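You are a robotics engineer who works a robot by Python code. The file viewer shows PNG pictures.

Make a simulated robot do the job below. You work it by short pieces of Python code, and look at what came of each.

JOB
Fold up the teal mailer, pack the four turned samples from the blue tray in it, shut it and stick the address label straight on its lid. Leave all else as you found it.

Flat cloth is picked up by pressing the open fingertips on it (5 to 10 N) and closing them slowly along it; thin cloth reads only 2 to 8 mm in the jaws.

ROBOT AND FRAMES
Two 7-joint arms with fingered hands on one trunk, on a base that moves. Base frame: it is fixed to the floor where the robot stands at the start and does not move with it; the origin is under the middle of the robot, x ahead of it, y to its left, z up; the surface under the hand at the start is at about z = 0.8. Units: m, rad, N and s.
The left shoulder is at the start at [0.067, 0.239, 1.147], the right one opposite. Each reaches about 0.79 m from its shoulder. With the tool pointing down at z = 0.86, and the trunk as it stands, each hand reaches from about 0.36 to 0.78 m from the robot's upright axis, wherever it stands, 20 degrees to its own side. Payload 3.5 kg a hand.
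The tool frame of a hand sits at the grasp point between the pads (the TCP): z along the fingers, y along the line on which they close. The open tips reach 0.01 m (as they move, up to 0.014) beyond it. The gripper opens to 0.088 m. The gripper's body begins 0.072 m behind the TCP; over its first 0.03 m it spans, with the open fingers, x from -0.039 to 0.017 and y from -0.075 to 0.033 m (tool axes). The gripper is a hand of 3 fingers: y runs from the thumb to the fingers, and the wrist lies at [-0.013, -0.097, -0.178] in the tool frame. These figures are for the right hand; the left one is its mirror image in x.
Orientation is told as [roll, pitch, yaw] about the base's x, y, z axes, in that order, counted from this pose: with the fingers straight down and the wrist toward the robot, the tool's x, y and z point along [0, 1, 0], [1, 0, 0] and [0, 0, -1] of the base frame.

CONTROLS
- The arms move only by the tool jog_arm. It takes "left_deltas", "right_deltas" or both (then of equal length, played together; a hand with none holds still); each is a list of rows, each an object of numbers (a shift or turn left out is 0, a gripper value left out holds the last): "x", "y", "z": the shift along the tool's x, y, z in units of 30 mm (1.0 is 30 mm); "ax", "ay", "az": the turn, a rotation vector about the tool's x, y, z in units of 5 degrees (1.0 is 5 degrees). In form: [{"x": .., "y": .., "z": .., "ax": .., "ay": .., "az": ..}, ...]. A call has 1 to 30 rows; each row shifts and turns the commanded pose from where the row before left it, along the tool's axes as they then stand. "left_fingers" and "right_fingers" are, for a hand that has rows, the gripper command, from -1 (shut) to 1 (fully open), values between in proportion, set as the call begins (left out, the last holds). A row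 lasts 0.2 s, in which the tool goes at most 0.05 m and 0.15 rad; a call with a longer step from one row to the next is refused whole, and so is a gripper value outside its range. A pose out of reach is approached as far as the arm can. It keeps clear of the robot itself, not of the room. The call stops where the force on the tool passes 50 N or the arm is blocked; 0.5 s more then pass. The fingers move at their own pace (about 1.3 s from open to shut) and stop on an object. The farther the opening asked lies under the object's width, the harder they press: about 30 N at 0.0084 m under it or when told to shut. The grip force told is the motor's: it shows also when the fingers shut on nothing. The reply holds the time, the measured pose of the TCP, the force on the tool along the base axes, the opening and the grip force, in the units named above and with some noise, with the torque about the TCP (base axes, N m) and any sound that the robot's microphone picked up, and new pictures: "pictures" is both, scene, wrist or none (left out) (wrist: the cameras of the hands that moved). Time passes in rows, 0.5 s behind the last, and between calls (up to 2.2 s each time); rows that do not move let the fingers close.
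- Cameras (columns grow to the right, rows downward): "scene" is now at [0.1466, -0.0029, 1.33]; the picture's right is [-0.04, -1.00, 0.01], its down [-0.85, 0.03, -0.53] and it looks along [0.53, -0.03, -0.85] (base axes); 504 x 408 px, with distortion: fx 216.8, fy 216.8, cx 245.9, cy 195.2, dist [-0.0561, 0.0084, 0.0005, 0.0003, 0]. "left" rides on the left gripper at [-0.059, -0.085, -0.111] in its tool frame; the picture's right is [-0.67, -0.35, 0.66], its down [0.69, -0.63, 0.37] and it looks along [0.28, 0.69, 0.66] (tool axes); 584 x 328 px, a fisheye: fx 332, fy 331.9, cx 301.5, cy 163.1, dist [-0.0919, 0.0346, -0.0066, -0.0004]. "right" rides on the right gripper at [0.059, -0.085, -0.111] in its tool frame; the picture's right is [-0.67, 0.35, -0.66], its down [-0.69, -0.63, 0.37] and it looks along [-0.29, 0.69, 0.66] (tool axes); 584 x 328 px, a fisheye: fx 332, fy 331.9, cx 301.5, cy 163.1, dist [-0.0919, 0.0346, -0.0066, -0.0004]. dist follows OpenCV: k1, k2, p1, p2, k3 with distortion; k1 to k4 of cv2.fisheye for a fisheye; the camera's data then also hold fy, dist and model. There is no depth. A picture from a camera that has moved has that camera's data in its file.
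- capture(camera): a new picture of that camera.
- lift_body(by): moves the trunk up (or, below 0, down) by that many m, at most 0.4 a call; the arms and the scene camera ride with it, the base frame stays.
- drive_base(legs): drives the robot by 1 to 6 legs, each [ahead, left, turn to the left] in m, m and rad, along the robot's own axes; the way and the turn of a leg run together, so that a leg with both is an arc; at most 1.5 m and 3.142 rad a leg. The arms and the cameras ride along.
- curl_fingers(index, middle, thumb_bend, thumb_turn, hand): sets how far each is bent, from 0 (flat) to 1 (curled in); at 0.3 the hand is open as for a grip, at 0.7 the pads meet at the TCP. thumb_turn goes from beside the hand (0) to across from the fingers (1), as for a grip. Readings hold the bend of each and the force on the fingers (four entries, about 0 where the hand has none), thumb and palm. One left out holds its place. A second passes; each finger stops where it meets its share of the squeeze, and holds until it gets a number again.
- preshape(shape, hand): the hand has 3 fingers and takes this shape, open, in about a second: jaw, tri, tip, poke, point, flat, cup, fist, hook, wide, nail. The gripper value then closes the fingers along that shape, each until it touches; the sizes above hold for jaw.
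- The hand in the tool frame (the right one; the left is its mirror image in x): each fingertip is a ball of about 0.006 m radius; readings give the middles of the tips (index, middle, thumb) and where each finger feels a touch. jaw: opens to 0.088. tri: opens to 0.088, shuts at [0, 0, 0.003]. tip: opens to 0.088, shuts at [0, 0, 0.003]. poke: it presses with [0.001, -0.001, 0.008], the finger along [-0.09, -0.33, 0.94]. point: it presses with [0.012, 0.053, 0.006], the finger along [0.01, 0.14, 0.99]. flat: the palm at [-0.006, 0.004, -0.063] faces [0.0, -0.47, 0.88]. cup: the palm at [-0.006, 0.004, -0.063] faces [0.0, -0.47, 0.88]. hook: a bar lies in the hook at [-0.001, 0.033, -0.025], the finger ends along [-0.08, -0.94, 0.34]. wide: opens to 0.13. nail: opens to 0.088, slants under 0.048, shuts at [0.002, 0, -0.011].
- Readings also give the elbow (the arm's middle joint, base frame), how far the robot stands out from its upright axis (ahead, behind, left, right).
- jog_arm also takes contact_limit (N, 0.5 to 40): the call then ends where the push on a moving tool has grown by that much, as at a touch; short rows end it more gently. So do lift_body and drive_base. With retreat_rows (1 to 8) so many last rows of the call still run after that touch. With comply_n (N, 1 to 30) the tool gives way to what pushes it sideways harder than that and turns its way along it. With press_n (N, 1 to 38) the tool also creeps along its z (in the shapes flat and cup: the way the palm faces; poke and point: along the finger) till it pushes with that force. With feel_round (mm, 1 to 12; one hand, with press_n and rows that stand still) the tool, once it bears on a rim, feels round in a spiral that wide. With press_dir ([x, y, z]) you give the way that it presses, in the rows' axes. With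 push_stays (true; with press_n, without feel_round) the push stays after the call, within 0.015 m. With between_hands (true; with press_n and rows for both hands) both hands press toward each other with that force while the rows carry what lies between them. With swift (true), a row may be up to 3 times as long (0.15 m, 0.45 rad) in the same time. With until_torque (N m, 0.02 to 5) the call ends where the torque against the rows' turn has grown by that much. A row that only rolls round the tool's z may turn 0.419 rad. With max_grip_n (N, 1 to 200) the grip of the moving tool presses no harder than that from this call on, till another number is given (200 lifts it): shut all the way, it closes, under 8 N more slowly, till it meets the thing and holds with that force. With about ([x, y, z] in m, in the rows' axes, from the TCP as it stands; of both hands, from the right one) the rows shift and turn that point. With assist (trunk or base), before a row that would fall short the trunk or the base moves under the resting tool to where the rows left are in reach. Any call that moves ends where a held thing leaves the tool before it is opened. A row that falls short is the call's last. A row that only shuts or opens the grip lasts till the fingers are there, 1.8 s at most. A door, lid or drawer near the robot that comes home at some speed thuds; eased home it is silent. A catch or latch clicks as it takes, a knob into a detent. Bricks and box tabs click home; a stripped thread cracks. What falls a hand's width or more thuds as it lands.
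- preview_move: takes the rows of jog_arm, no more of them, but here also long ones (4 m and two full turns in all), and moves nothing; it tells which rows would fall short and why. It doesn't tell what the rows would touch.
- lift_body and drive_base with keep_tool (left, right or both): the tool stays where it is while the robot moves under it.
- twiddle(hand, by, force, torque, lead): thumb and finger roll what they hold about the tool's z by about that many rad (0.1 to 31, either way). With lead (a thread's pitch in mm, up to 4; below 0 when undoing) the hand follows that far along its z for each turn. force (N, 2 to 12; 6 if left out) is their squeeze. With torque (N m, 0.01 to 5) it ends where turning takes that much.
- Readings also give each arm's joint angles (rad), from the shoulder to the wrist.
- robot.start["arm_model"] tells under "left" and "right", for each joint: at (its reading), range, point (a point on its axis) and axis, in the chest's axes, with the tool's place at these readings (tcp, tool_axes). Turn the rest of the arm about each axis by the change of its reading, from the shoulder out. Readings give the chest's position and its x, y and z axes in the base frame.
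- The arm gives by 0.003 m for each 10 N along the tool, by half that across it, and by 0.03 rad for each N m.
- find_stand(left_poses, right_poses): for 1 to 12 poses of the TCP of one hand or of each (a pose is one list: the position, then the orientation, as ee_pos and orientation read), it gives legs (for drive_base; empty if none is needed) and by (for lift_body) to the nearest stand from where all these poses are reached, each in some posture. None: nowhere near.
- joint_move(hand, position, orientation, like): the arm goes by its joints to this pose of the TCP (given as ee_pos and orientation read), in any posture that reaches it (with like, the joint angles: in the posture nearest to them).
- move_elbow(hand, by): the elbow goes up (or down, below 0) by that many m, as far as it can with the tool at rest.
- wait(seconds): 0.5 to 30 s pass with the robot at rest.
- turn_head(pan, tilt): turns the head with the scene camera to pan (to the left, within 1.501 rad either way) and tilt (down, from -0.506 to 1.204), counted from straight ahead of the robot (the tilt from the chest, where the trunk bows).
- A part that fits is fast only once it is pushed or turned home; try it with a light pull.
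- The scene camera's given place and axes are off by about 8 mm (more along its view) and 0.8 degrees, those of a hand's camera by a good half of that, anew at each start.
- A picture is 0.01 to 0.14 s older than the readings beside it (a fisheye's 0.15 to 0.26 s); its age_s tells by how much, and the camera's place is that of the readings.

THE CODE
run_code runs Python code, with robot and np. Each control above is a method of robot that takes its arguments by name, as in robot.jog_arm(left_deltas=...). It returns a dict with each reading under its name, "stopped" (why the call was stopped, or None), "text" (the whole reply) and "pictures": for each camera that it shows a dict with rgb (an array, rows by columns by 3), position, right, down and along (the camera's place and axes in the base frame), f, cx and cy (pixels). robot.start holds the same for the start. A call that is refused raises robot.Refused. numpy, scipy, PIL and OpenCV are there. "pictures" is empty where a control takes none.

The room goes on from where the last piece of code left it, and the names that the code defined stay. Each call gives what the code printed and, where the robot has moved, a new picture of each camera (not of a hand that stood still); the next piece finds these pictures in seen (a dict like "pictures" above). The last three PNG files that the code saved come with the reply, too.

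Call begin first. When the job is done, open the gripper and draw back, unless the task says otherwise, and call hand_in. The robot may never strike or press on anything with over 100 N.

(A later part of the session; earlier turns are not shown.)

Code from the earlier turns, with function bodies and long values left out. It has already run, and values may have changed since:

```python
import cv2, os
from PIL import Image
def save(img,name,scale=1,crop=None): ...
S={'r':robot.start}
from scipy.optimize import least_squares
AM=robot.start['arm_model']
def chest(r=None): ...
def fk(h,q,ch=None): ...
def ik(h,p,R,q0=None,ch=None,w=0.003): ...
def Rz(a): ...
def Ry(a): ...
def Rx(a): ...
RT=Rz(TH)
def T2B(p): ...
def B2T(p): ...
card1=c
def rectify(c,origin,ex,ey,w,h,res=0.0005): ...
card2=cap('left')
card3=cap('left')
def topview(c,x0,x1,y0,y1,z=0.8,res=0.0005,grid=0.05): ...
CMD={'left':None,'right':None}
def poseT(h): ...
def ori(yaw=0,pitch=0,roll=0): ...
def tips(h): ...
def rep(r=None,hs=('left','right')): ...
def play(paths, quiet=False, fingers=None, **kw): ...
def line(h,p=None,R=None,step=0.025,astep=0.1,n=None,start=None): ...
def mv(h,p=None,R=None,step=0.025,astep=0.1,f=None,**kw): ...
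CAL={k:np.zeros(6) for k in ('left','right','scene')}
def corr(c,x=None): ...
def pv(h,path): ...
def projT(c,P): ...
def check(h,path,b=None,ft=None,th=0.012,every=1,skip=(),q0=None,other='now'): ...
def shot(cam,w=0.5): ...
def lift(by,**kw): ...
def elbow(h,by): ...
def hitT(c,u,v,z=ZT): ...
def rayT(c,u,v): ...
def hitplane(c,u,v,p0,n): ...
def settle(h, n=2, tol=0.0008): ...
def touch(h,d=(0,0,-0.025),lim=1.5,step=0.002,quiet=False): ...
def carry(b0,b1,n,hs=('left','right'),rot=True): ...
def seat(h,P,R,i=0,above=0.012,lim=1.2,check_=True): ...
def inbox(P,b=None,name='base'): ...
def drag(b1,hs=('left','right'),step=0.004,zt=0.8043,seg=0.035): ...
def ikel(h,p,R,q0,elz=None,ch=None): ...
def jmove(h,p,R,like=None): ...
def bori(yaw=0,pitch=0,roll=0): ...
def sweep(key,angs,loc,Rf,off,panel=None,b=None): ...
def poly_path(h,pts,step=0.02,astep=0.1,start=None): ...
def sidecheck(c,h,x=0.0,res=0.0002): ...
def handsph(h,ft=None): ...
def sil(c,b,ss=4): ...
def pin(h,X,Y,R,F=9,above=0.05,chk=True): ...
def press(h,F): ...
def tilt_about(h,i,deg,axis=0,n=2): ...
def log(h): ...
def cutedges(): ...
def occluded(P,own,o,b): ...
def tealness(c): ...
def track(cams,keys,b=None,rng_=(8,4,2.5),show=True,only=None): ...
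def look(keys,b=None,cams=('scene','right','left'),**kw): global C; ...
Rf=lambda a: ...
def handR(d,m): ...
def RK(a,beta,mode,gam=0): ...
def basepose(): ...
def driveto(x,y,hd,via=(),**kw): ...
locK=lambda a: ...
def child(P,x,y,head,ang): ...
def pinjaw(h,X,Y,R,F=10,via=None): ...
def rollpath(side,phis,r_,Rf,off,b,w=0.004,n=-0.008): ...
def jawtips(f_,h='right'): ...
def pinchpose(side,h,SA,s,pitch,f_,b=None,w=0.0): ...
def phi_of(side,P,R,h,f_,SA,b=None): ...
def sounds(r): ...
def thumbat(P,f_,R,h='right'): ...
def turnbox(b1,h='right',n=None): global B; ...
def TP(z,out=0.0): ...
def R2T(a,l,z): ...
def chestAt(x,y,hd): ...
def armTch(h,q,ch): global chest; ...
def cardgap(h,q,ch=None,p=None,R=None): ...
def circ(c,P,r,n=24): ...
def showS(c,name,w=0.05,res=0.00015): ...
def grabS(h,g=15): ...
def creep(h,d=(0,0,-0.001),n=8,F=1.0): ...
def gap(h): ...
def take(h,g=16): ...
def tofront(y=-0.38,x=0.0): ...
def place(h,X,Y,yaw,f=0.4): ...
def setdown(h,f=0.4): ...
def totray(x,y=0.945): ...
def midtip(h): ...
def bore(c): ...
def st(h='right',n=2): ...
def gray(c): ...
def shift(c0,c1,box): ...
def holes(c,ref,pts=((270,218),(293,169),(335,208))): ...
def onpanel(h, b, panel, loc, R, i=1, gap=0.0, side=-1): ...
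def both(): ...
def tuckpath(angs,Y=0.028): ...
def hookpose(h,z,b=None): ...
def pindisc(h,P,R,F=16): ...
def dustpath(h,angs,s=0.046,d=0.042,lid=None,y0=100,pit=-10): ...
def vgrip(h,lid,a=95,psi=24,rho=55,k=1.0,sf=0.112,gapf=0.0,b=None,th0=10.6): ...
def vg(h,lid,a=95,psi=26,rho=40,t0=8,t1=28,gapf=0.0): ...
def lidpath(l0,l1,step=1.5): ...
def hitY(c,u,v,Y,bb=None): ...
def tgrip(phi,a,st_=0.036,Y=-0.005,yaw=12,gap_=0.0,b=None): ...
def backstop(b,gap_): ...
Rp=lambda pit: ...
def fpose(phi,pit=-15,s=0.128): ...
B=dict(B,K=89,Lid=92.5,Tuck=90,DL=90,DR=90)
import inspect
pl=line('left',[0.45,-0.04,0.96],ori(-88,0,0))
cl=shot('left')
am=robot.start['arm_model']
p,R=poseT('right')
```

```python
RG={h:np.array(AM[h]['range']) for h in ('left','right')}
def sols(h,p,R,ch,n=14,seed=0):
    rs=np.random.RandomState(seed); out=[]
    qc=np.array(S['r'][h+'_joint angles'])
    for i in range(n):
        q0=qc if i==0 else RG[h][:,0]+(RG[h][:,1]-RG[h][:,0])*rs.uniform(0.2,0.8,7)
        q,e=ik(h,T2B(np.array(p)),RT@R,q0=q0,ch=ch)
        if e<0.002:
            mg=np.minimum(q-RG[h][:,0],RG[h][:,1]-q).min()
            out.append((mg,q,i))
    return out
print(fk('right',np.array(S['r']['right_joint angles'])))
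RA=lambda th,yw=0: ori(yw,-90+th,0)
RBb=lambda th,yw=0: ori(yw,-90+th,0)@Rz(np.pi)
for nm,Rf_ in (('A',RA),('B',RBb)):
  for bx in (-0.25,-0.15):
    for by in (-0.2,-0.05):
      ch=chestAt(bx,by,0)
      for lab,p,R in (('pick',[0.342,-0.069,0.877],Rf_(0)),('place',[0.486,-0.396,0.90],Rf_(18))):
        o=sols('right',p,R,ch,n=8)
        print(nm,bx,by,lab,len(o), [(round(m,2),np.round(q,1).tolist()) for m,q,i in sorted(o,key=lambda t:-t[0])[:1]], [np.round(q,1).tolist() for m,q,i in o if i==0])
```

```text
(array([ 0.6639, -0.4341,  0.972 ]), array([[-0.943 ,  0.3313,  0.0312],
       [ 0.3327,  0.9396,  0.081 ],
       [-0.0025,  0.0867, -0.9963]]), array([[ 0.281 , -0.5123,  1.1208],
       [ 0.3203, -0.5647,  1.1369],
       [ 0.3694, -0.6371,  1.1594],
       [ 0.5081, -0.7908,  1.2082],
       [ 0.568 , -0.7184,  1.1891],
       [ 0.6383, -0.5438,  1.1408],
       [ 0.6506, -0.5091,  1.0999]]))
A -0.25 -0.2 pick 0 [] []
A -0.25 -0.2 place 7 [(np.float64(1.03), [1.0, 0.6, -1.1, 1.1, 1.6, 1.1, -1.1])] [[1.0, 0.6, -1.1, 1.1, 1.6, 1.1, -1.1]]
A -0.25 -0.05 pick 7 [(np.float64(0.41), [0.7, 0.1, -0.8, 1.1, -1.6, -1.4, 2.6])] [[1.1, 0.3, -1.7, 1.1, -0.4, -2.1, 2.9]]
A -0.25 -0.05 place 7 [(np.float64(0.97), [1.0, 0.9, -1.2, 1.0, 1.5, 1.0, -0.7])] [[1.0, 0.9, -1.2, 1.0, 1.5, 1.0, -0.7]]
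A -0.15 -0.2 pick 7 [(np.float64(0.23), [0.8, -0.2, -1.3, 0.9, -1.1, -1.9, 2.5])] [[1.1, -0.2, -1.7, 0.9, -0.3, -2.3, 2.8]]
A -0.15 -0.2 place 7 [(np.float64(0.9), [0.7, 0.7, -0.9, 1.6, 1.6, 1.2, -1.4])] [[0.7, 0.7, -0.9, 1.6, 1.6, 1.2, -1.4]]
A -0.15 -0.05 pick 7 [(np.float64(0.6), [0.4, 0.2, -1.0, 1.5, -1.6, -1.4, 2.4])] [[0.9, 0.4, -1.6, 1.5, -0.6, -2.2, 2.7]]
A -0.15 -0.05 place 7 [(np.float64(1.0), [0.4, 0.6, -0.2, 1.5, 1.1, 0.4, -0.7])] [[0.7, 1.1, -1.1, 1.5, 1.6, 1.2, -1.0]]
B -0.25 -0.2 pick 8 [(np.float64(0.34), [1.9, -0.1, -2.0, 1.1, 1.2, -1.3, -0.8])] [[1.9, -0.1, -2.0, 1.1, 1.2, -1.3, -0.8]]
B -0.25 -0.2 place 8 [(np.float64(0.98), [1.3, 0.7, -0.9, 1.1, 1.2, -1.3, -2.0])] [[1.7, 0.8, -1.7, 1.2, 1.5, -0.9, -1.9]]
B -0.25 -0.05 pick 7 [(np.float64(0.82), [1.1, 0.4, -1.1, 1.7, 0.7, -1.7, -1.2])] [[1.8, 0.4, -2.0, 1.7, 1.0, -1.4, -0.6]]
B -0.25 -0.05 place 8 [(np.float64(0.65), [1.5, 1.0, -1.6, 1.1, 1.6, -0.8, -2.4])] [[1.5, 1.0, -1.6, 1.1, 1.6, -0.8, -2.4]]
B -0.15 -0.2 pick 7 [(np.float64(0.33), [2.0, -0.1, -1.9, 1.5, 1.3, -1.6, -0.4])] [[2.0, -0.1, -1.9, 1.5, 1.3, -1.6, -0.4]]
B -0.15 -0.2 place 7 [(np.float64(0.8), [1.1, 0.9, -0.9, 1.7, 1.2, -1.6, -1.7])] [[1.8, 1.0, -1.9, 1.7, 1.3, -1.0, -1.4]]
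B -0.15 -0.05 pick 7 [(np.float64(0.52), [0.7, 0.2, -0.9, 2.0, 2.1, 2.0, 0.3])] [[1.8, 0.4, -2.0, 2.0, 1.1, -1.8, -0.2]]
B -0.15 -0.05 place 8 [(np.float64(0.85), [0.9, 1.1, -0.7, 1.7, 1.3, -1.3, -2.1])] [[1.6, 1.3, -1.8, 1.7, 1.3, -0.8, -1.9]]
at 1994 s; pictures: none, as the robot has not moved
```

```python
LV=[cl]
r=mv('left',[0.49,-0.04,1.0],ori(-75,0,0))
LV.append(shot('left'))
r=driveto(-0.2,-0.396,0)
print(basepose(), r['stopped'])
rep()
```

```text
t=1996.7 stop=None
 left: p=[ 0.4913 -0.0398  1.0014] ypr=[-74.8   0.   -0.2] F=[ 0.4 -0.7  0.5] ff=[0.0, 0.0, 0.0, 0.0, 0.0, 0.0] open=0.0814 g=0.1
base [-0.1955 -0.3975] -0.5 None
(np.float64(-0.19545338696219372), np.float64(-0.39746443051549524), -0.009000000000000008) None
t=2000.7 stop=None
 left: p=[ 0.2304 -0.0429  1.0001] ypr=[-75.6   0.    0. ] F=[-0.2 -0.6 -0.2] ff=[0.0, 0.0, 0.0, 0.1, 0.0, 0.0] open=0.0814 g=0.1
 right: p=[ 0.2544 -0.6034  0.9687] ypr=[53.9 -4.8  0. ] F=[ 0.1 -0.1  0.5] ff=[0.0, 0.0, 0.0, 0.0, 0.1, 0.1] open=0.0643 g=0.0
at 2001 s; pictures: scene, right, left
```

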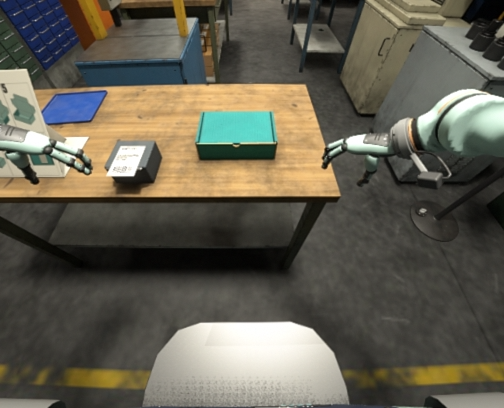

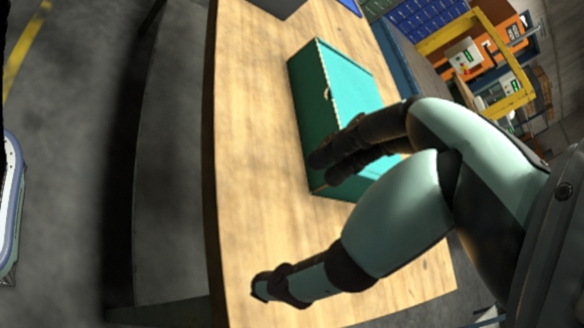

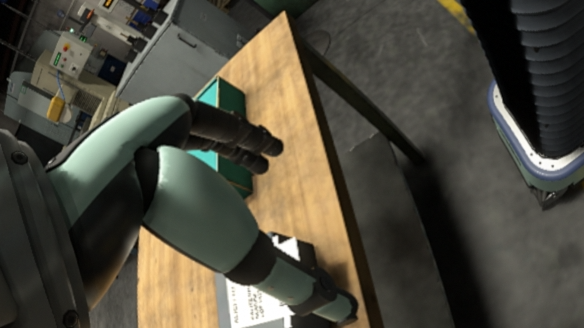

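```python
r=driveto(-0.2,0.0,0)
print(basepose(), r['stopped'])
rep()
print([k for k in ('card1','card2','card3') ], type(card1), type(card2), type(card3))
print(os.listdir('.'))
```

```text
base [-0.2042 -0.0044] 0.0 None
(np.float64(-0.20413976392432376), np.float64(-0.0046665602879801815), -0.0010000000000000009) None
t=2006.2 stop=None
 left: p=[0.2229 0.3517 1.0017] ypr=[-75.1  -0.1   0.1] F=[ 0.8 -0.4  0. ] ff=[0.0, 0.0, 0.0, 0.0, 0.1, 0.0] open=0.0814 g=0.1
 right: p=[ 0.2494 -0.2078  0.9695] ypr=[54.4 -4.8  0.2] F=[-0.4  0.8  0.7] ff=[0.0, 0.0, 0.0, 0.0, 0.0, 0.1] open=0.0643 g=0.0
['card1', 'card2', 'card3'] <class 'dict'> <class 'dict'> <class 'dict'>
['now.json', '.link', '.new', 'a.png', '.mark', 'c.png', '.shown', 'o1.png', 'printed.txt', 'o2.png', 'pics', 'b.png']
at 2006 s; pictures: scene, right, left
```

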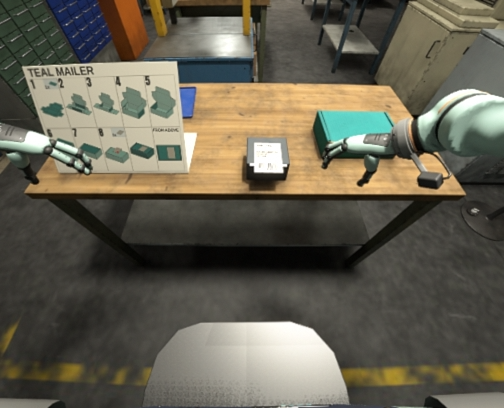

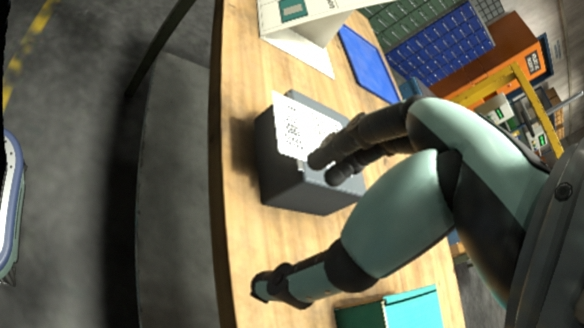

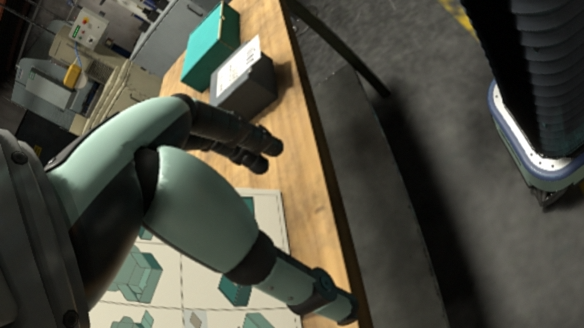

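```python
for i,cd in enumerate((card1,card2,card3)):
    save(cd['rgb'],'abc'[i]+'.png',2)
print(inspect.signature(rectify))
```

```text
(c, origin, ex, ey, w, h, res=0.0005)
at 2006 s; pictures: a.png, b.png, c.png
```

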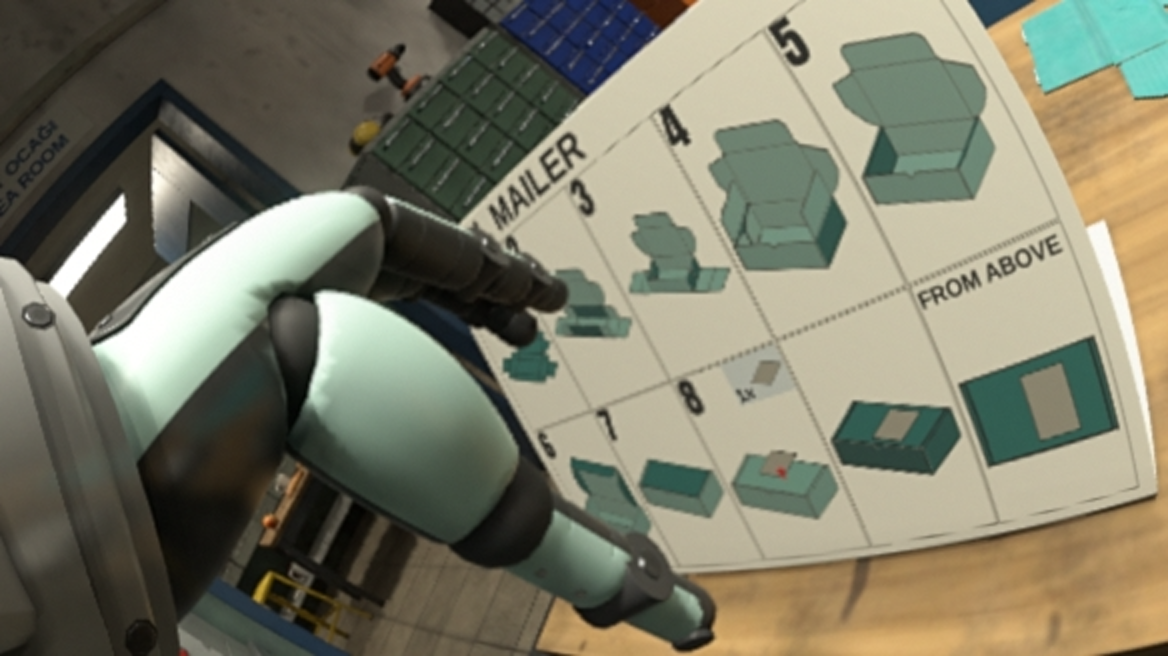

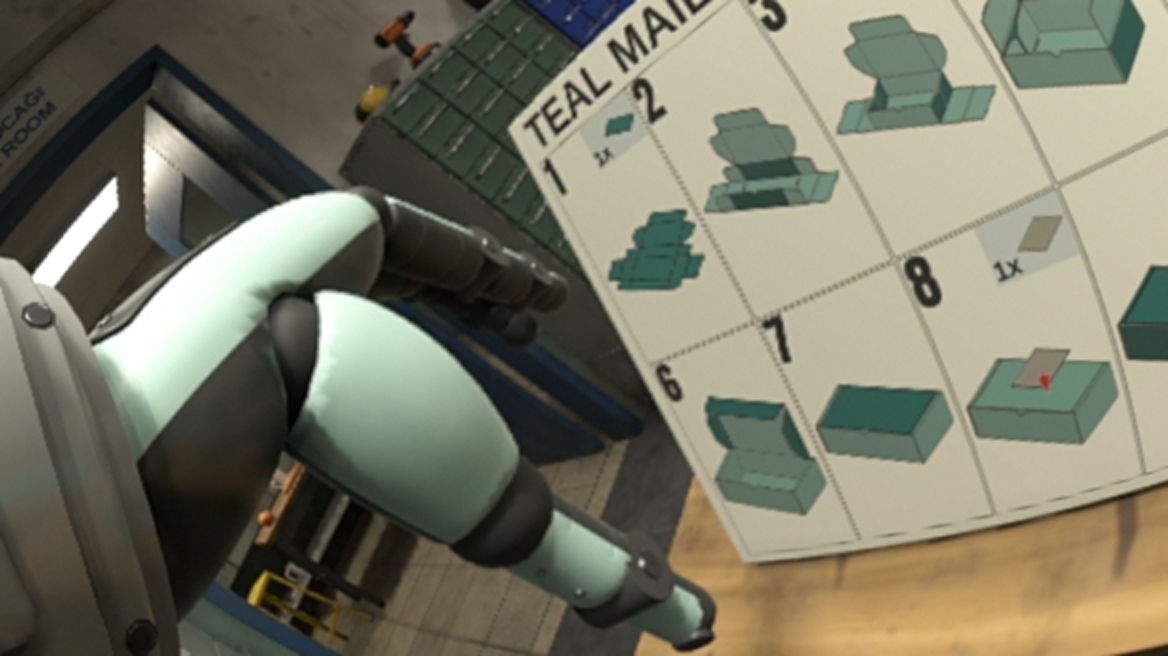

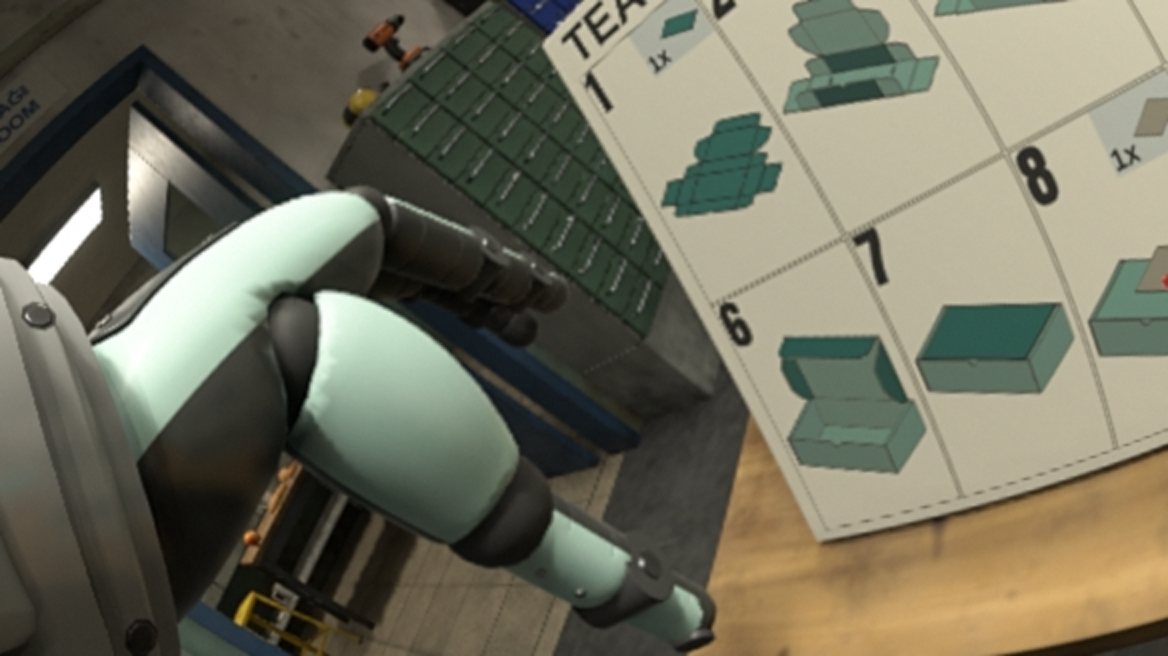

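```python
c=card1
K_=np.array([[332,0,301.5],[0,331.9,163.1],[0,0,1]]); D_=np.array([-0.0919,0.0346,-0.0066,-0.0004])
def und(P): return cv2.fisheye.undistortPoints(np.array(P,float).reshape(-1,1,2),K_,D_).reshape(-1,2)
bx_=(np.array([(960,383),(1094,338),(1119,428),(989,466)])+0.5)/2-0.5
Hh=cv2.getPerspectiveTransform(np.float32([[0,0],[238,0],[238,155],[0,155]]),und(bx_).astype(np.float32))
uu,vv=np.meshgrid(np.arange(-20,260,0.25),np.arange(-20,175,0.25))
Pn=cv2.perspectiveTransform(np.stack([uu,vv],-1).reshape(-1,1,2),Hh)
Pd=cv2.fisheye.distortPoints(Pn,K_,D_).reshape(uu.shape+(2,)).astype(np.float32)
im_=cv2.remap(c['rgb'],Pd[...,0],Pd[...,1],cv2.INTER_CUBIC)
save(im_,'a.png')
g_=im_[...,0].astype(float)
row=g_[300:480].mean(0); col=g_[:,560:720].mean(1)
def cross(a,t): 
    i=np.where((a[:-1]-t)*(a[1:]-t)<0)[0]; return np.round(i*0.25-20,1)
print(cross(row,95),cross(col,95), row[::40].round())
```

```text
[ -2.5  99.5 172.  237. ] [ -2.8  19.8 133.  154.2] [175. 194.  64.  44.  50.  50.  50.  50.  50.  50.  50.  51. 100. 137. 136. 137. 136. 136. 136. 122.  54.  51.  51.  51.  55.  49. 165. 173.]
at 2006 s; pictures: a.png
```

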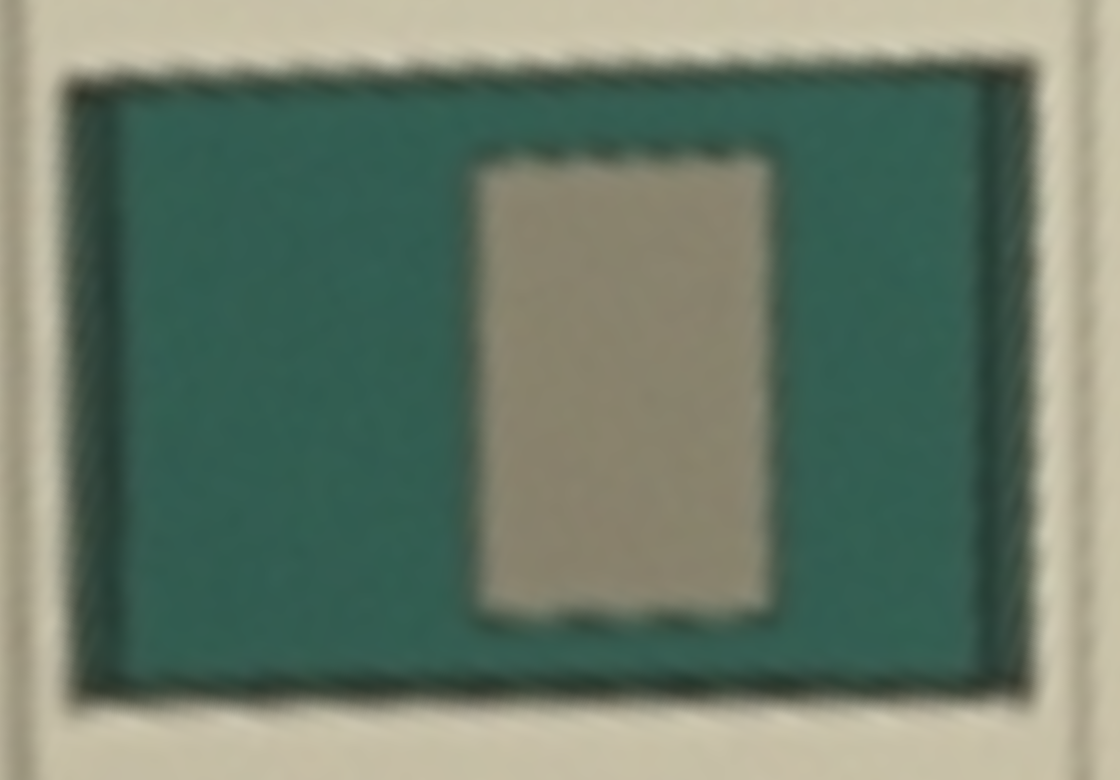

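```python
ch=chest()
for p in ([0.25,-0.10,0.97],[0.28,-0.069,0.88],[0.342,-0.069,0.877]):
    o=sols('right',p,RBb(0),ch,n=8)
    print(p,[(round(m,2),np.round(q,1).tolist()) for m,q,i in sorted(o,key=lambda t:-t[0])[:3]], [np.round(q,1).tolist() for m,q,i in o if i==0])
pr=line('right',[0.27,-0.12,0.97],RBb(0))
print(len(pr),pv('right',pr))
print(check('right',pr,B,th=0.05))
for p,R in pr[::4]: print(np.round(p,3),np.round(R[:,2],2),np.round(R[:,1],2))
```

```text
[0.25, -0.1, 0.97] [(np.float64(0.12), [0.3, -0.3, -0.5, 2.4, 0.1, -2.0, -2.3]), (np.float64(0.11), [0.4, -0.0, -0.6, 2.4, 0.4, -2.3, -1.9]), (np.float64(0.07), [1.1, 0.7, -1.1, 2.4, 2.4, 2.5, 0.5])] [[2.0, 0.7, -1.9, 2.4, 1.2, -1.9, -0.2]]
[0.28, -0.069, 0.88] [(np.float64(0.39), [0.3, 0.0, -0.6, 2.1, 0.1, -1.8, -2.0]), (np.float64(0.38), [0.4, 0.2, -0.7, 2.1, 0.2, -1.9, -1.7]), (np.float64(0.37), [0.7, 0.4, -0.9, 2.1, 2.2, 2.1, 0.4])] [[1.8, 0.5, -2.0, 2.2, 1.0, -1.8, -0.2]]
[0.342, -0.069, 0.877] [(np.float64(0.58), [0.6, 0.2, -0.6, 1.9, 0.3, -1.8, -1.8]), (np.float64(0.56), [0.9, 0.5, -1.0, 2.0, 0.6, -1.9, -1.3]), (np.float64(0.56), [1.0, 0.6, -1.1, 2.0, 0.7, -1.9, -1.1])] [[1.8, 0.6, -2.0, 2.0, 0.9, -1.6, -0.4]]
26 every row is in reach
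right ikerr 0.0 q [ 1.91  0.86 -1.9   2.43  1.13 -1.83 -0.35] {}
[ 1.9138  0.8591 -1.8965  2.4271  1.1275 -1.8271 -0.3465]
[ 0.25  -0.204  0.97 ] [ 0.08  0.01 -1.  ] [0.53 0.85 0.05]
[ 0.253 -0.191  0.97 ] [ 0.24 -0.22 -0.95] [ 0.31  0.94 -0.14]
[ 0.257 -0.177  0.97 ] [ 0.43 -0.37 -0.82] [ 0.11  0.93 -0.36]
[ 0.26  -0.164  0.97 ] [ 0.64 -0.43 -0.64] [-0.04  0.81 -0.59]
[ 0.263 -0.15   0.97 ] [ 0.81 -0.4  -0.43] [-0.12  0.61 -0.79]
[ 0.266 -0.137  0.97 ] [ 0.94 -0.27 -0.21] [-0.11  0.35 -0.93]
[ 0.269 -0.123  0.97 ] [ 1.   -0.06 -0.04] [-0.03  0.07 -1.  ]
at 2008 s; pictures: scene
```

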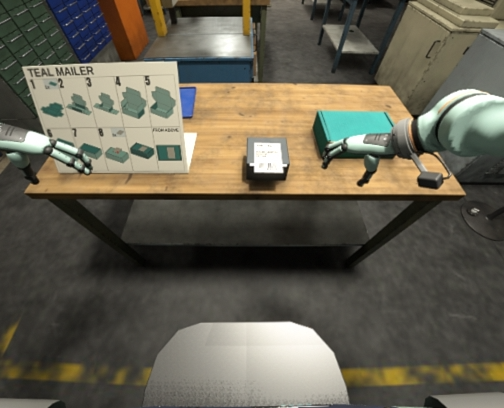

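```python
CMD['right']=None; CMD['left']=None
pr=line('right',[0.27,-0.12,0.97],RBb(0))
r=play({'right':pr},fingers={'right':-0.2})
RV=[shot('right')]
pr=line('right',[0.29,-0.069,0.885],RBb(0,-1.5))
print(pv('right',pr)); check('right',pr,B,th=0.05)
r=play({'right':pr})
RV.append(shot('right')); cs=shot('scene')
print(np.round(r['right_joint angles'],2), tips('right'))
save(RV[-1]['rgb'],'a.png',2)
```

```text
t=2016.5 stop=None
 right: p=[ 0.2725 -0.1226  0.9706] ypr=[-36.1  89.8 144.3] F=[ 0.4 -0.   0.4] ff=[0.0, 0.0, 0.1, 0.0, 0.0, 0.0] open=0.0341 g=0.0
every row is in reach
right ikerr 0.0 q [ 1.72  0.58 -1.91  2.12  1.04 -1.85 -0.29] {'label': (32, 'index2', 4)}
t=2018.8 stop=None
 right: p=[ 0.2914 -0.0702  0.8853] ypr=[-24.8  89.6 156.8] F=[0.5 0.2 0.2] ff=[0.0, 0.1, 0.0, 0.0, 0.1, 0.0] open=0.0341 g=0.1
[ 1.72  0.58 -1.91  2.13  1.04 -1.87 -0.28] [[ 0.2952 -0.0748  0.8617]
 [ 0.2948 -0.0619  0.8627]
 [ 0.2941 -0.0706  0.9108]]
at 2020 s; pictures: scene, right, a.png
```

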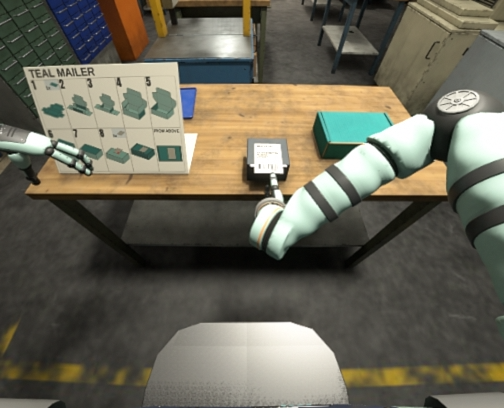

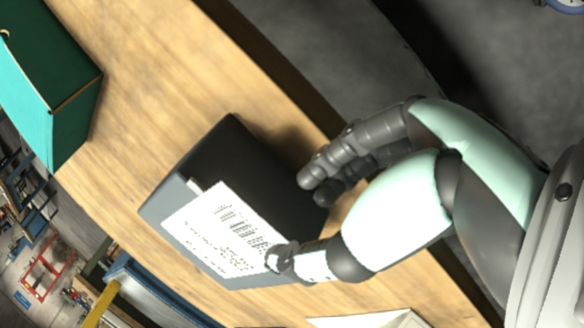

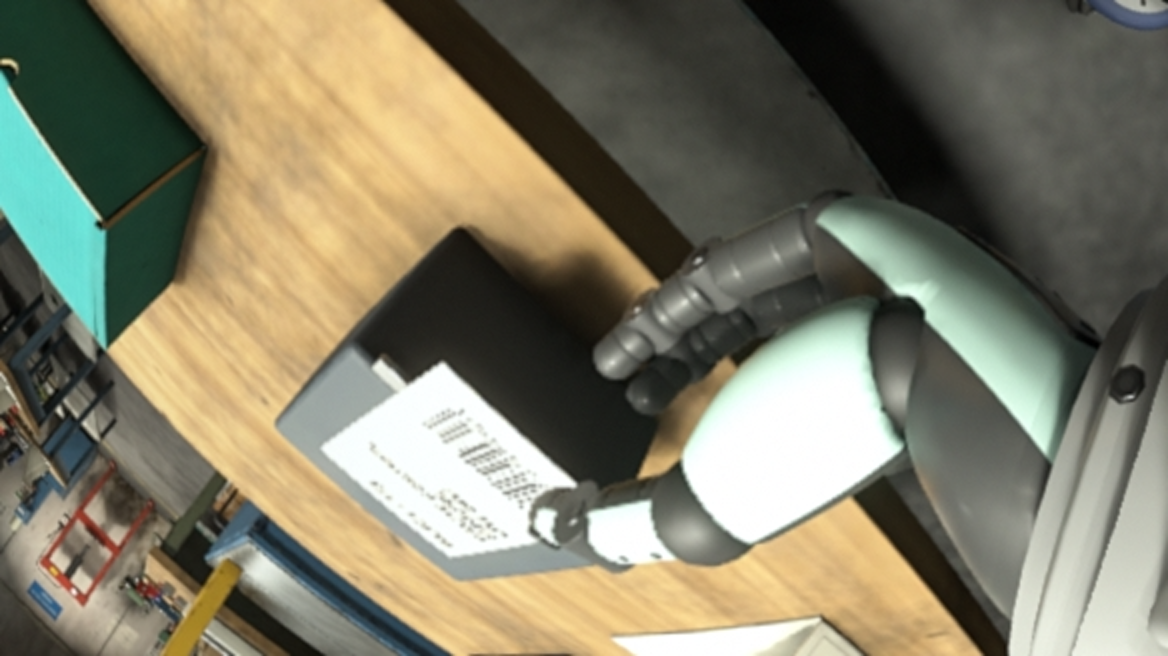

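```python
from scipy.ndimage import map_coordinates
LW,LL=0.076,0.114
def labR(v): return Rz(np.radians(v[3]))@Ry(np.radians(v[4]))@Rx(np.radians(v[5]))
def labP(v,a,b_):  # a along length (+ = far), b across (+ = left)
    return np.array(v[:3])+ (labR(v)@np.stack([a,b_,0*np.array(a)],0)).T
def labedges(v,n=14):
    t=np.linspace(-0.42,0.42,n); o=np.ones(n)
    E=[]
    for (a,b_,da,db) in ((t*LL,o*LW/2,0,1),(t*LL,-o*LW/2,0,-1),(o*LL/2,t*LW,1,0),(-o*LL/2,t*LW,-1,0)):
        E.append(np.stack([a,b_,o*da,o*db],1))
    return np.concatenate(E)
def pT(c,P): return np.array(projT(c,np.atleast_2d(P))).reshape(-1,2) if np.array(projT(c,np.atleast_2d(P))).shape[-1]==2 else np.array(projT(c,np.atleast_2d(P)))[...,:2]
print(np.array(projT(corr(RV[-1]),np.array([[0.331,-0.1065,0.877],[0.4455,-0.110,0.877],[0.447,-0.0335,0.877]]))))
def tri(obs):
    A=np.zeros((3,3)); bb=np.zeros(3); L=[]
    for c,u,v in obs:
        o=B2T(np.array(c['position'])); d=hitT(c,u,v,o[2]-0.1)-o; d/=np.linalg.norm(d)
        M=np.eye(3)-np.outer(d,d); A+=M; bb+=M@o; L.append((M,o))
    P=np.linalg.solve(A,bb); return np.round(P,4),[round(np.linalg.norm(M@(P-o))*1000,1) for M,o in L]
h2=lambda u,v:((u+0.5)/2-0.5,(v+0.5)/2-0.5)
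cR=corr(RV[-1]); cL=corr(LV[0])
print(tri([(cR,*h2(443,362)),(cL,*h2(908,152))]))
print(tri([(cR,*h2(321,449)),(cL,*h2(692,348))]))
print(tri([(cR,*h2(451,557)),(cL,*h2(782,507))]))
save(RV[0]['rgb'],'a.png',2)
```

```text
[[234.6251 174.1954]
 [166.6348 218.3146]
 [232.2175 273.026 ]]
(array([ 0.33  , -0.1008,  0.8788]), [np.float64(10.8), np.float64(10.8)])
(array([ 0.4409, -0.1038,  0.8793]), [np.float64(9.9), np.float64(9.9)])
(array([ 0.4433, -0.0285,  0.8809]), [np.float64(9.6), np.float64(9.6)])
at 2020 s; pictures: a.png
```

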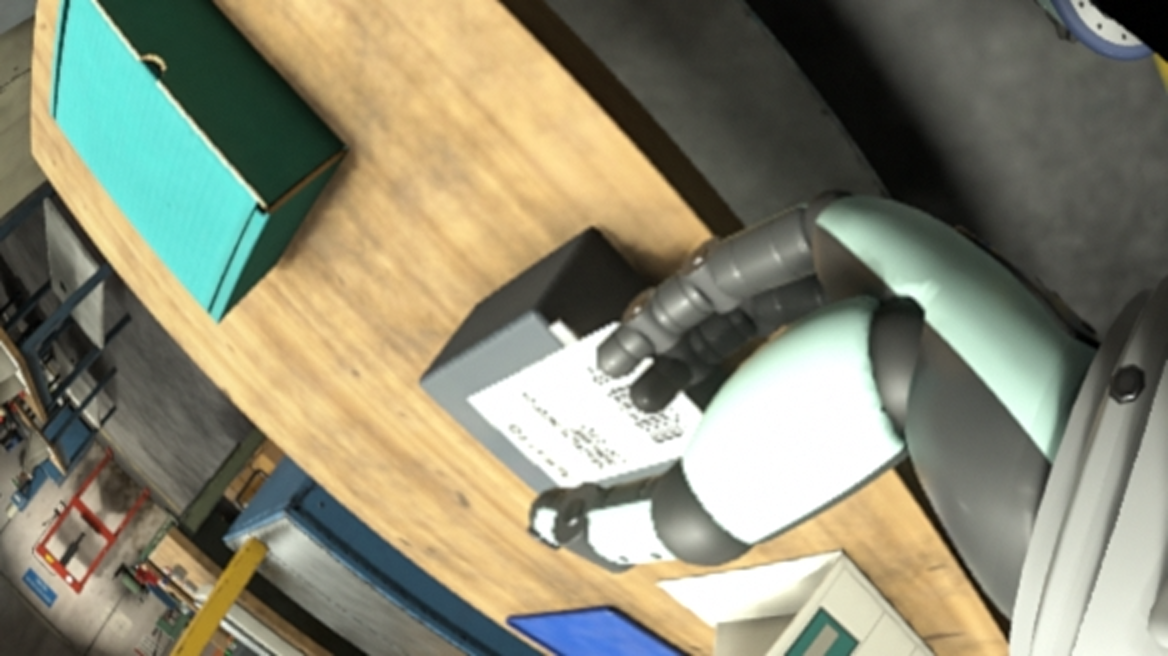

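```python
r=mv('right',[0.29,-0.02,0.93],RBb(0,-1.5),quiet=True); RV.append(shot('right'))
r=mv('right',[0.28,-0.11,0.86],RBb(0,-1.5),quiet=True); RV.append(shot('right'))
r=mv('right',[0.29,-0.069,0.885],RBb(0,-1.5)); 
cs=shot('scene')
print(tri([(corr(RV[1]),*h2(321,449)),(corr(RV[0]),*h2(467,399))]))
print(hitT(cR,*h2(443,362),0.877),hitT(cR,*h2(321,449),0.877),hitT(cR,*h2(451,557),0.877))
save(RV[2]['rgb'],'a.png',2); save(RV[3]['rgb'],'b.png',2)
```

```text
t=2027.0 stop=None
 right: p=[ 0.2915 -0.0725  0.8856] ypr=[-34.1  89.7 147.5] F=[0.2 0.3 0.1] ff=[0.0, 0.0, 0.1, 0.1, 0.0, 0.0] open=0.0341 g=0.2
(array([ 0.4728, -0.108 ,  0.8757]), [np.float64(1.1), np.float64(1.1)])
[ 0.3449 -0.108   0.877 ] [ 0.4671 -0.1093  0.877 ] [ 0.4694 -0.0284  0.877 ]
at 2028 s; pictures: scene, a.png, b.png
```

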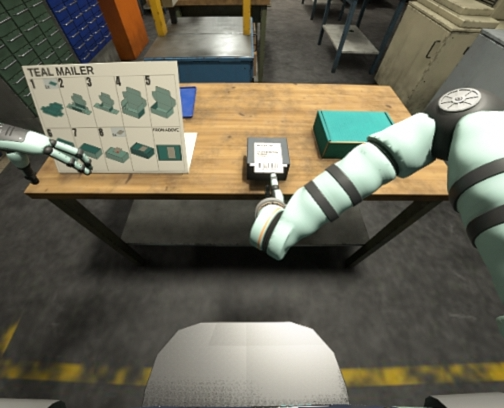

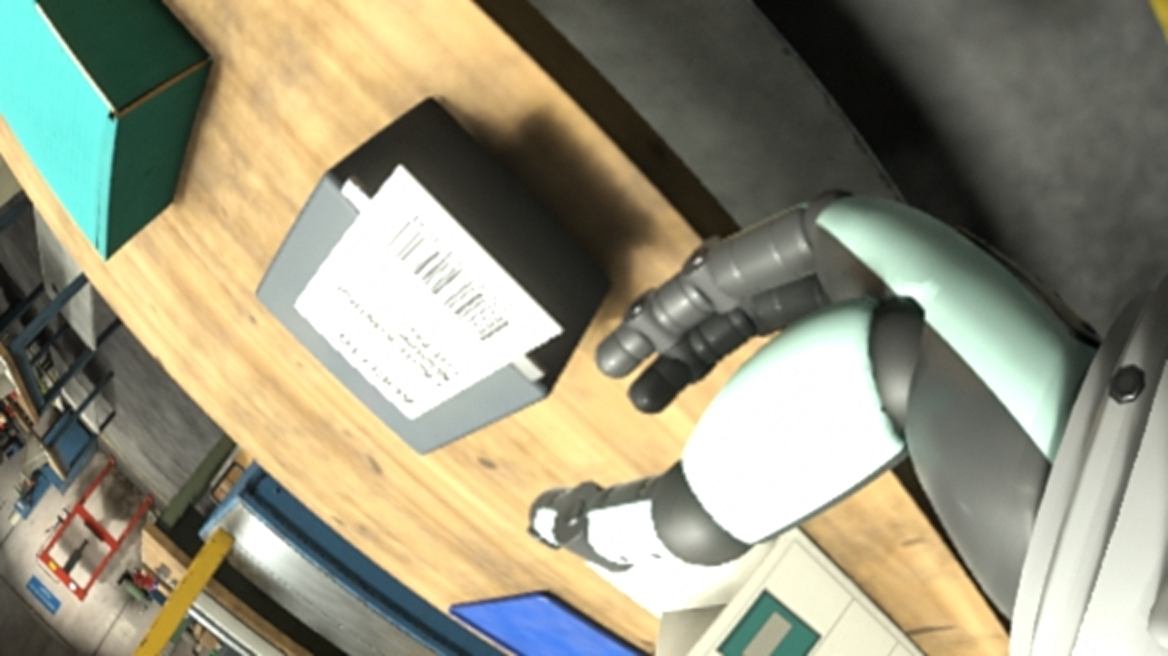

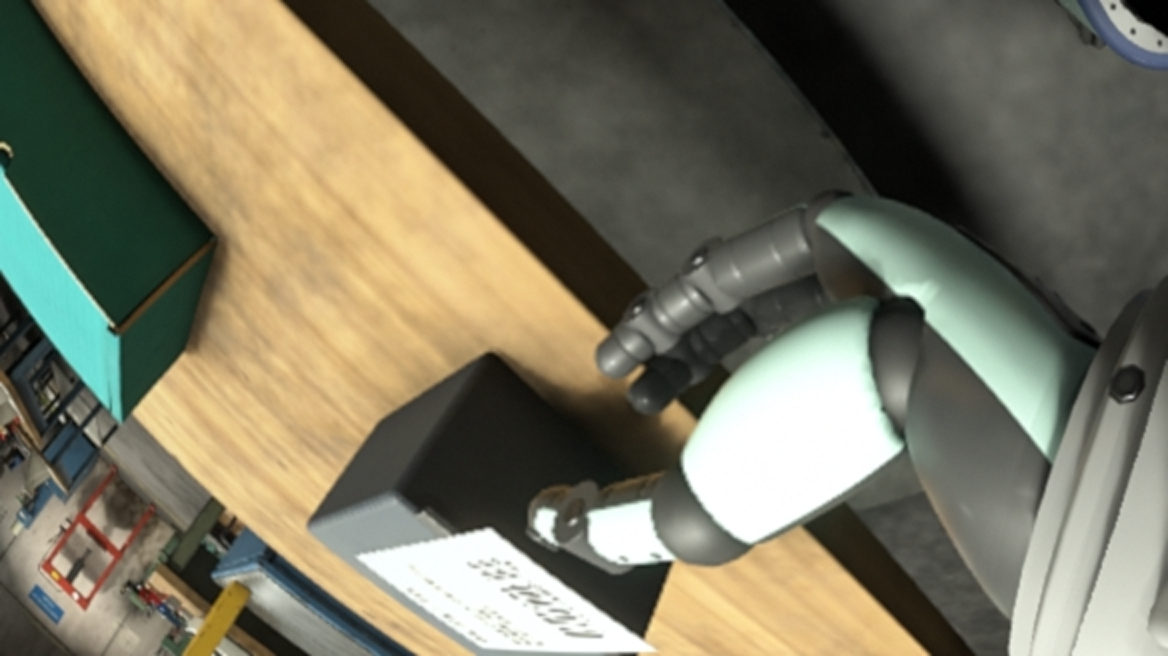

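```python
c0_,c1_,c2_,c3_=[corr(c) for c in RV[:4]]
NR=tri([(c1_,*h2(443,362)),(c2_,*h2(401,165)),(c3_,*h2(491,529))])
NL=tri([(c2_,*h2(561,328)),(c3_,*h2(655,650))])
FRr=tri([(c0_,*h2(467,399)),(c1_,*h2(321,449)),(c2_,*h2(295,306)),(c3_,*h2(356,556))])
FLl=tri([(c1_,*h2(451,557)),(c2_,*h2(411,419))])
for x_ in (NR,NL,FRr,FLl): print(x_)
# dispenser bottom front right corner (on the table)
print(tri([(c0_,*h2(594,228)),(c1_,*h2(461,227)),(c2_,*h2(433,97)),(c3_,*h2(491,352))]))
# box front-left bottom corner & top corner
print(tri([(c0_,*h2(346,148)),(c1_,*h2(205,147)),(c2_,*h2(212,59)),(c3_,*h2(216,238))]))
print(tri([(c0_,*h2(265,210)),(c1_,*h2(104,227)),(c2_,*h2(113,118)),(c3_,*h2(117,332))]))
print(CAL)
```

```text
(array([ 0.3369, -0.109 ,  0.8829]), [np.float64(0.8), np.float64(2.7), np.float64(2.2)])
(array([ 0.3387, -0.0336,  0.8838]), [np.float64(2.1), np.float64(2.1)])
(array([ 0.4596, -0.11  ,  0.8814]), [np.float64(2.5), np.float64(1.6), np.float64(2.7), np.float64(3.1)])
(array([ 0.4578, -0.034 ,  0.8829]), [np.float64(2.1), np.float64(2.1)])
(array([ 0.377 , -0.1325,  0.8112]), [np.float64(3.3), np.float64(1.7), np.float64(2.1), np.float64(2.8)])
(array([ 0.4782, -0.2668,  0.8069]), [np.float64(2.6), np.float64(1.8), np.float64(2.1), np.float64(2.9)])
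(array([ 0.4757, -0.2642,  0.878 ]), [np.float64(1.6), np.float64(1.8), np.float64(3.2), np.float64(3.1)])
{'left': array([ 0.0044,  0.0019, -0.003 , -0.0043,  0.0107,  0.0047]), 'right': array([-0.0073,  0.0022, -0.0047, -0.0063,  0.0072, -0.0018]), 'scene': array([ 0.0017, -0.0004,  0.0007, -0.0024,  0.0048,  0.0074])}
at 2028 s; pictures: none, as the robot has not moved
```

```python
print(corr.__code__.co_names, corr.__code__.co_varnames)
OB={'NR':[(1,443,362),(2,401,165),(3,491,529)],'NL':[(2,561,328),(3,655,650)],'FR':[(0,467,399),(1,321,449),(2,295,306),(3,356,556)],'FL':[(1,451,557),(2,411,419)],
    'bb':[(0,346,148),(1,205,147),(2,212,59),(3,216,238)],'bt':[(0,265,210),(1,104,227),(2,113,118),(3,117,332)]}
CAL0={k:v.copy() for k,v in CAL.items()}
def resid(x):
    CAL['right']=CAL0['right']+x[:6]
    cs_=[corr(c) for c in RV[:4]]
    v=[x[6],x[7],x[8],x[9],0,0]
    P={'NR':labP(v,-LL/2,-LW/2),'NL':labP(v,-LL/2,LW/2),'FR':labP(v,LL/2,-LW/2),'FL':labP(v,LL/2,LW/2),'bb':np.array([x[10],x[11],0.802]),'bt':x[12:15]}
    o=[]
    for k,L in OB.items():
        for i,u,v_ in L: o+=list(np.array(projT(cs_[i],P[k][None]))[0]-np.array(h2(u,v_)))
    return np.concatenate([o,x[:6]/np.array([.004]*3+[.006]*3)*0.7])
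x0_=np.array([0]*6+[0.4,-0.07,0.877,-1.5,0.478,-0.266,0.476,-0.264,0.875])
s_=least_squares(resid,x0_,x_scale=[.003]*9+[1]+[.003]*5)
print(np.round(s_.x,4)); print(np.round(s_.fun,1))
CAL['right']=CAL0['right'].copy()
```

```text
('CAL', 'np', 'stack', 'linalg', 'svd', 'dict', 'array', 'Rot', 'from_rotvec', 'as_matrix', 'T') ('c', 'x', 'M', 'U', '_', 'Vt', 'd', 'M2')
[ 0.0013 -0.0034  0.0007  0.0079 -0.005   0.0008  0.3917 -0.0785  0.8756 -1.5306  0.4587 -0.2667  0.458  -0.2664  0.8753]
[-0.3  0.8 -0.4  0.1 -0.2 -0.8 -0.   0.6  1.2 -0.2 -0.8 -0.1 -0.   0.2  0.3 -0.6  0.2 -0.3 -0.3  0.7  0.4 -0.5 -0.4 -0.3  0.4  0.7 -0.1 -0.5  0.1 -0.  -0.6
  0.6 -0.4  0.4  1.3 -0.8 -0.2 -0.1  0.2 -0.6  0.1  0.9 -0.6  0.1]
at 2028 s; pictures: none, as the robot has not moved
```

```python
CAL['right']=CAL0['right']+s_.x[:6]
LAB=[0.3917,-0.0785,0.8756,-1.5,0,0]
def showlab(c,v,name,scale=2,crop=None,extra=()):
    im=cv2.resize(c['rgb'],None,fx=scale,fy=scale,interpolation=cv2.INTER_CUBIC)
    cc_=corr(c)
    if v is not None:
        E=labedges(v,9); 
        for u,w in np.array(projT(cc_,labP(v,E[:,0],E[:,1]))): cv2.circle(im,(int((u+.5)*scale),int((w+.5)*scale)),1,(255,0,0),-1)
    for P in extra:
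        for u,w in np.array(projT(cc_,np.atleast_2d(P))): cv2.circle(im,(int((u+.5)*scale),int((w+.5)*scale)),2,(0,0,255),-1)
    if crop: im=im[crop[1]*scale:crop[3]*scale,crop[0]*scale:crop[2]*scale]
    Image.fromarray(im).save(name)
r=mv('right',[0.318,-0.076,0.8765],RBb(0,-1.5),step=0.01)
c=shot('right'); RV.append(c)
showlab(c,LAB,'a.png',3,(100,80,420,328),extra=[tips('right')])
print(tips('right'))
```

```text
t=2030.8 stop=None
 right: p=[ 0.3192 -0.0787  0.8761] ypr=[-31.2  89.8 150.3] F=[-0.1  1.1  0. ] ff=[0.1, 0.0, 0.0, 0.0, 0.0, 0.1] open=0.0341 g=0.1
[[ 0.3229 -0.0827  0.8524]
 [ 0.3225 -0.0698  0.8534]
 [ 0.3216 -0.0784  0.9015]]
at 2032 s; pictures: scene, right, a.png
```

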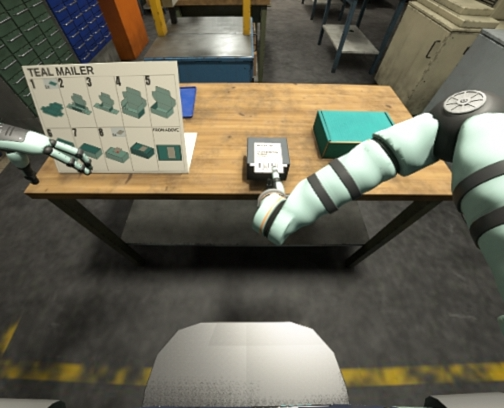

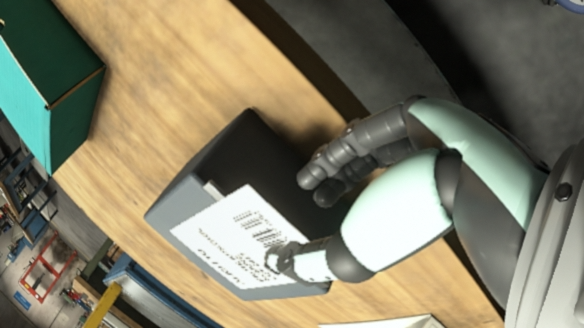

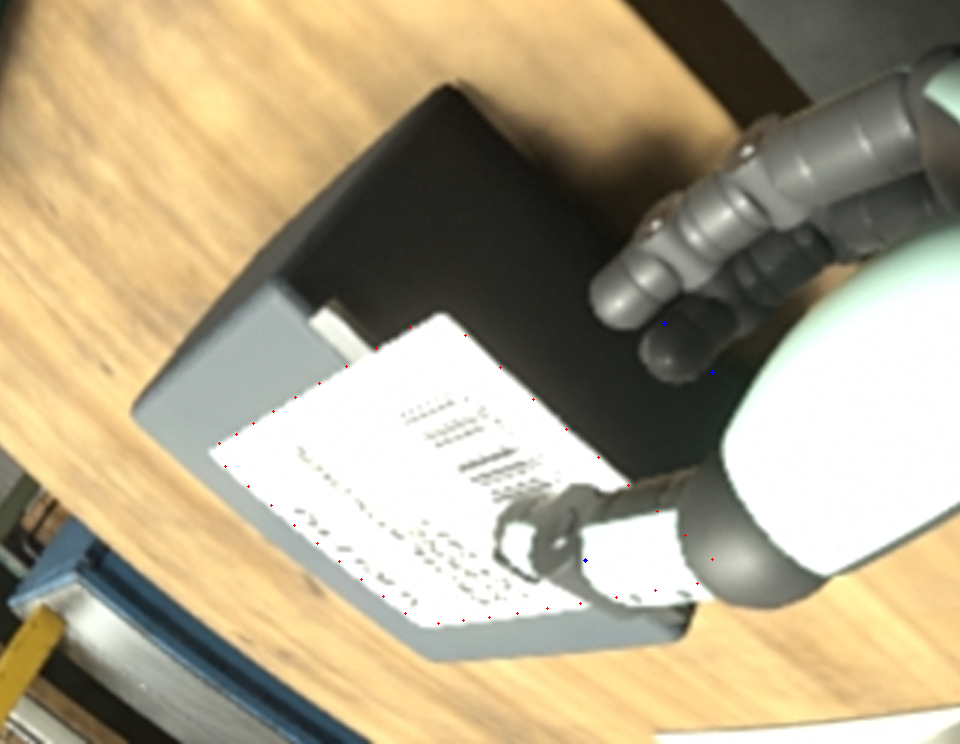

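```python
CAL['right']=CAL0['right'].copy()
TPs=tips('right')
print(np.array(projT(corr(RV[4]),TPs)))
h3=lambda u,v:((u+0.5)/3-0.5+100,(v+0.5)/3-0.5+80)
print(h3(617,299),h3(672,350))
OBS2={k:[(i,*h2(u,v)) for i,u,v in L] for k,L in OB.items()}
OBS2['NR'].append((4,*h3(443,312))); OBS2['FR'].append((4,*h3(208,453))); OBS2['FL'].append((4,*h3(425,628)))
def resid(x):
    CAL['right']=CAL0['right']+x[:6]
    cs_=[corr(c) for c in RV[:5]]
    v=[x[6],x[7],x[8],x[9],x[16],x[17]]
    P={'NR':labP(v,-LL/2,-LW/2),'NL':labP(v,-LL/2,LW/2),'FR':labP(v,LL/2,-LW/2),'FL':labP(v,LL/2,LW/2),'bb':np.array([x[10],x[11],x[15]]),'bt':x[12:15]}
    o=[]
    for k,L in OBS2.items():
        for i,u,v_ in L: o+=list(np.array(projT(cs_[i],P[k][None]))[0]-np.array((u,v_)))
    o+=list((np.array(projT(cs_[4],TPs[:2]))-np.array([h3(617,299),h3(672,350)])).ravel()*0.7)
    return np.concatenate([o,x[:6]/np.array([.006]*3+[.003]*3)*0.7,[(x[15]-0.802)/0.004,x[16]/1,x[17]/1]])
x0_=np.array([0]*6+[0.4,-0.07,0.877,-1.5,0.478,-0.266,0.476,-0.264,0.875,0.802,0,0])
s_=least_squares(resid,x0_,x_scale=[.003]*9+[1]+[.003]*6+[1,1])
print(np.round(s_.x,4)); print(np.round(s_.fun,1))
CAL['right']=CAL0['right'].copy()
```

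```text
[[322.6606 169.2242]
 [338.316  185.9281]
 [297.3055 246.3196]]
(305.33333333333337, 179.33333333333331) (323.66666666666663, 196.33333333333331)
[ 0.0048 -0.002   0.0005  0.0038 -0.0025 -0.0008  0.3878 -0.0695  0.8762 -1.0212  0.4566 -0.2569  0.4561 -0.2571  0.8749  0.8018 -0.26    0.3149]
[-0.   1.  -0.3 -0.3 -0.  -0.8 -0.6  0.   0.4  0.5  1.2 -0.3 -1.  -0.2  0.1  0.5  0.2 -0.6  0.3 -0.1  0.4 -0.2 -0.1  1.   0.5 -0.3 -0.9 -0.5 -0.6 -0.5  0.5
  0.8 -0.2 -0.8  0.3  0.2 -0.8  0.5 -0.4  0.5  1.1 -1.   0.1  0.   0.8  0.1 -0.8 -0.1  0.6 -0.2  0.1  0.9 -0.6 -0.2 -0.  -0.3  0.3]
at 2032 s; pictures: none, as the robot has not moved
```

```python
CAL['right']=CAL0['right']+s_.x[:6]; CALB=CAL['right'].copy()
LAB=[0.3878,-0.0695,0.8762,-1.0,0,0]
r=mv('right',[0.318,-0.066,0.8765],RBb(0,-1.0),step=0.01,quiet=True)
r=mv('right',[0.340,-0.066,0.8765],RBb(0,-1.0),step=0.004,contact_limit=4)
c=shot('right'); RV.append(c)
showlab(c,LAB,'a.png',3,(100,80,420,328),extra=[tips('right')])
print(tips('right'), np.round(poseT('right')[1],3))
```

```text
t=2035.7 stop=None
 right: p=[ 0.341  -0.0673  0.8766] ypr=[-40.   89.8 140.9] F=[-0.2 -0.2  0.7] ff=[0.0, 0.0, 0.0, 0.0, 0.0, 0.0] open=0.0341 g=0.1
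[[ 0.3447 -0.0715  0.8526]
 [ 0.3442 -0.0586  0.8536]
 [ 0.3435 -0.0673  0.9017]] [[-0.019  0.002  1.   ]
 [-1.    -0.002 -0.019]
 [ 0.002 -1.     0.002]]
at 2036 s; pictures: scene, right, a.png
```

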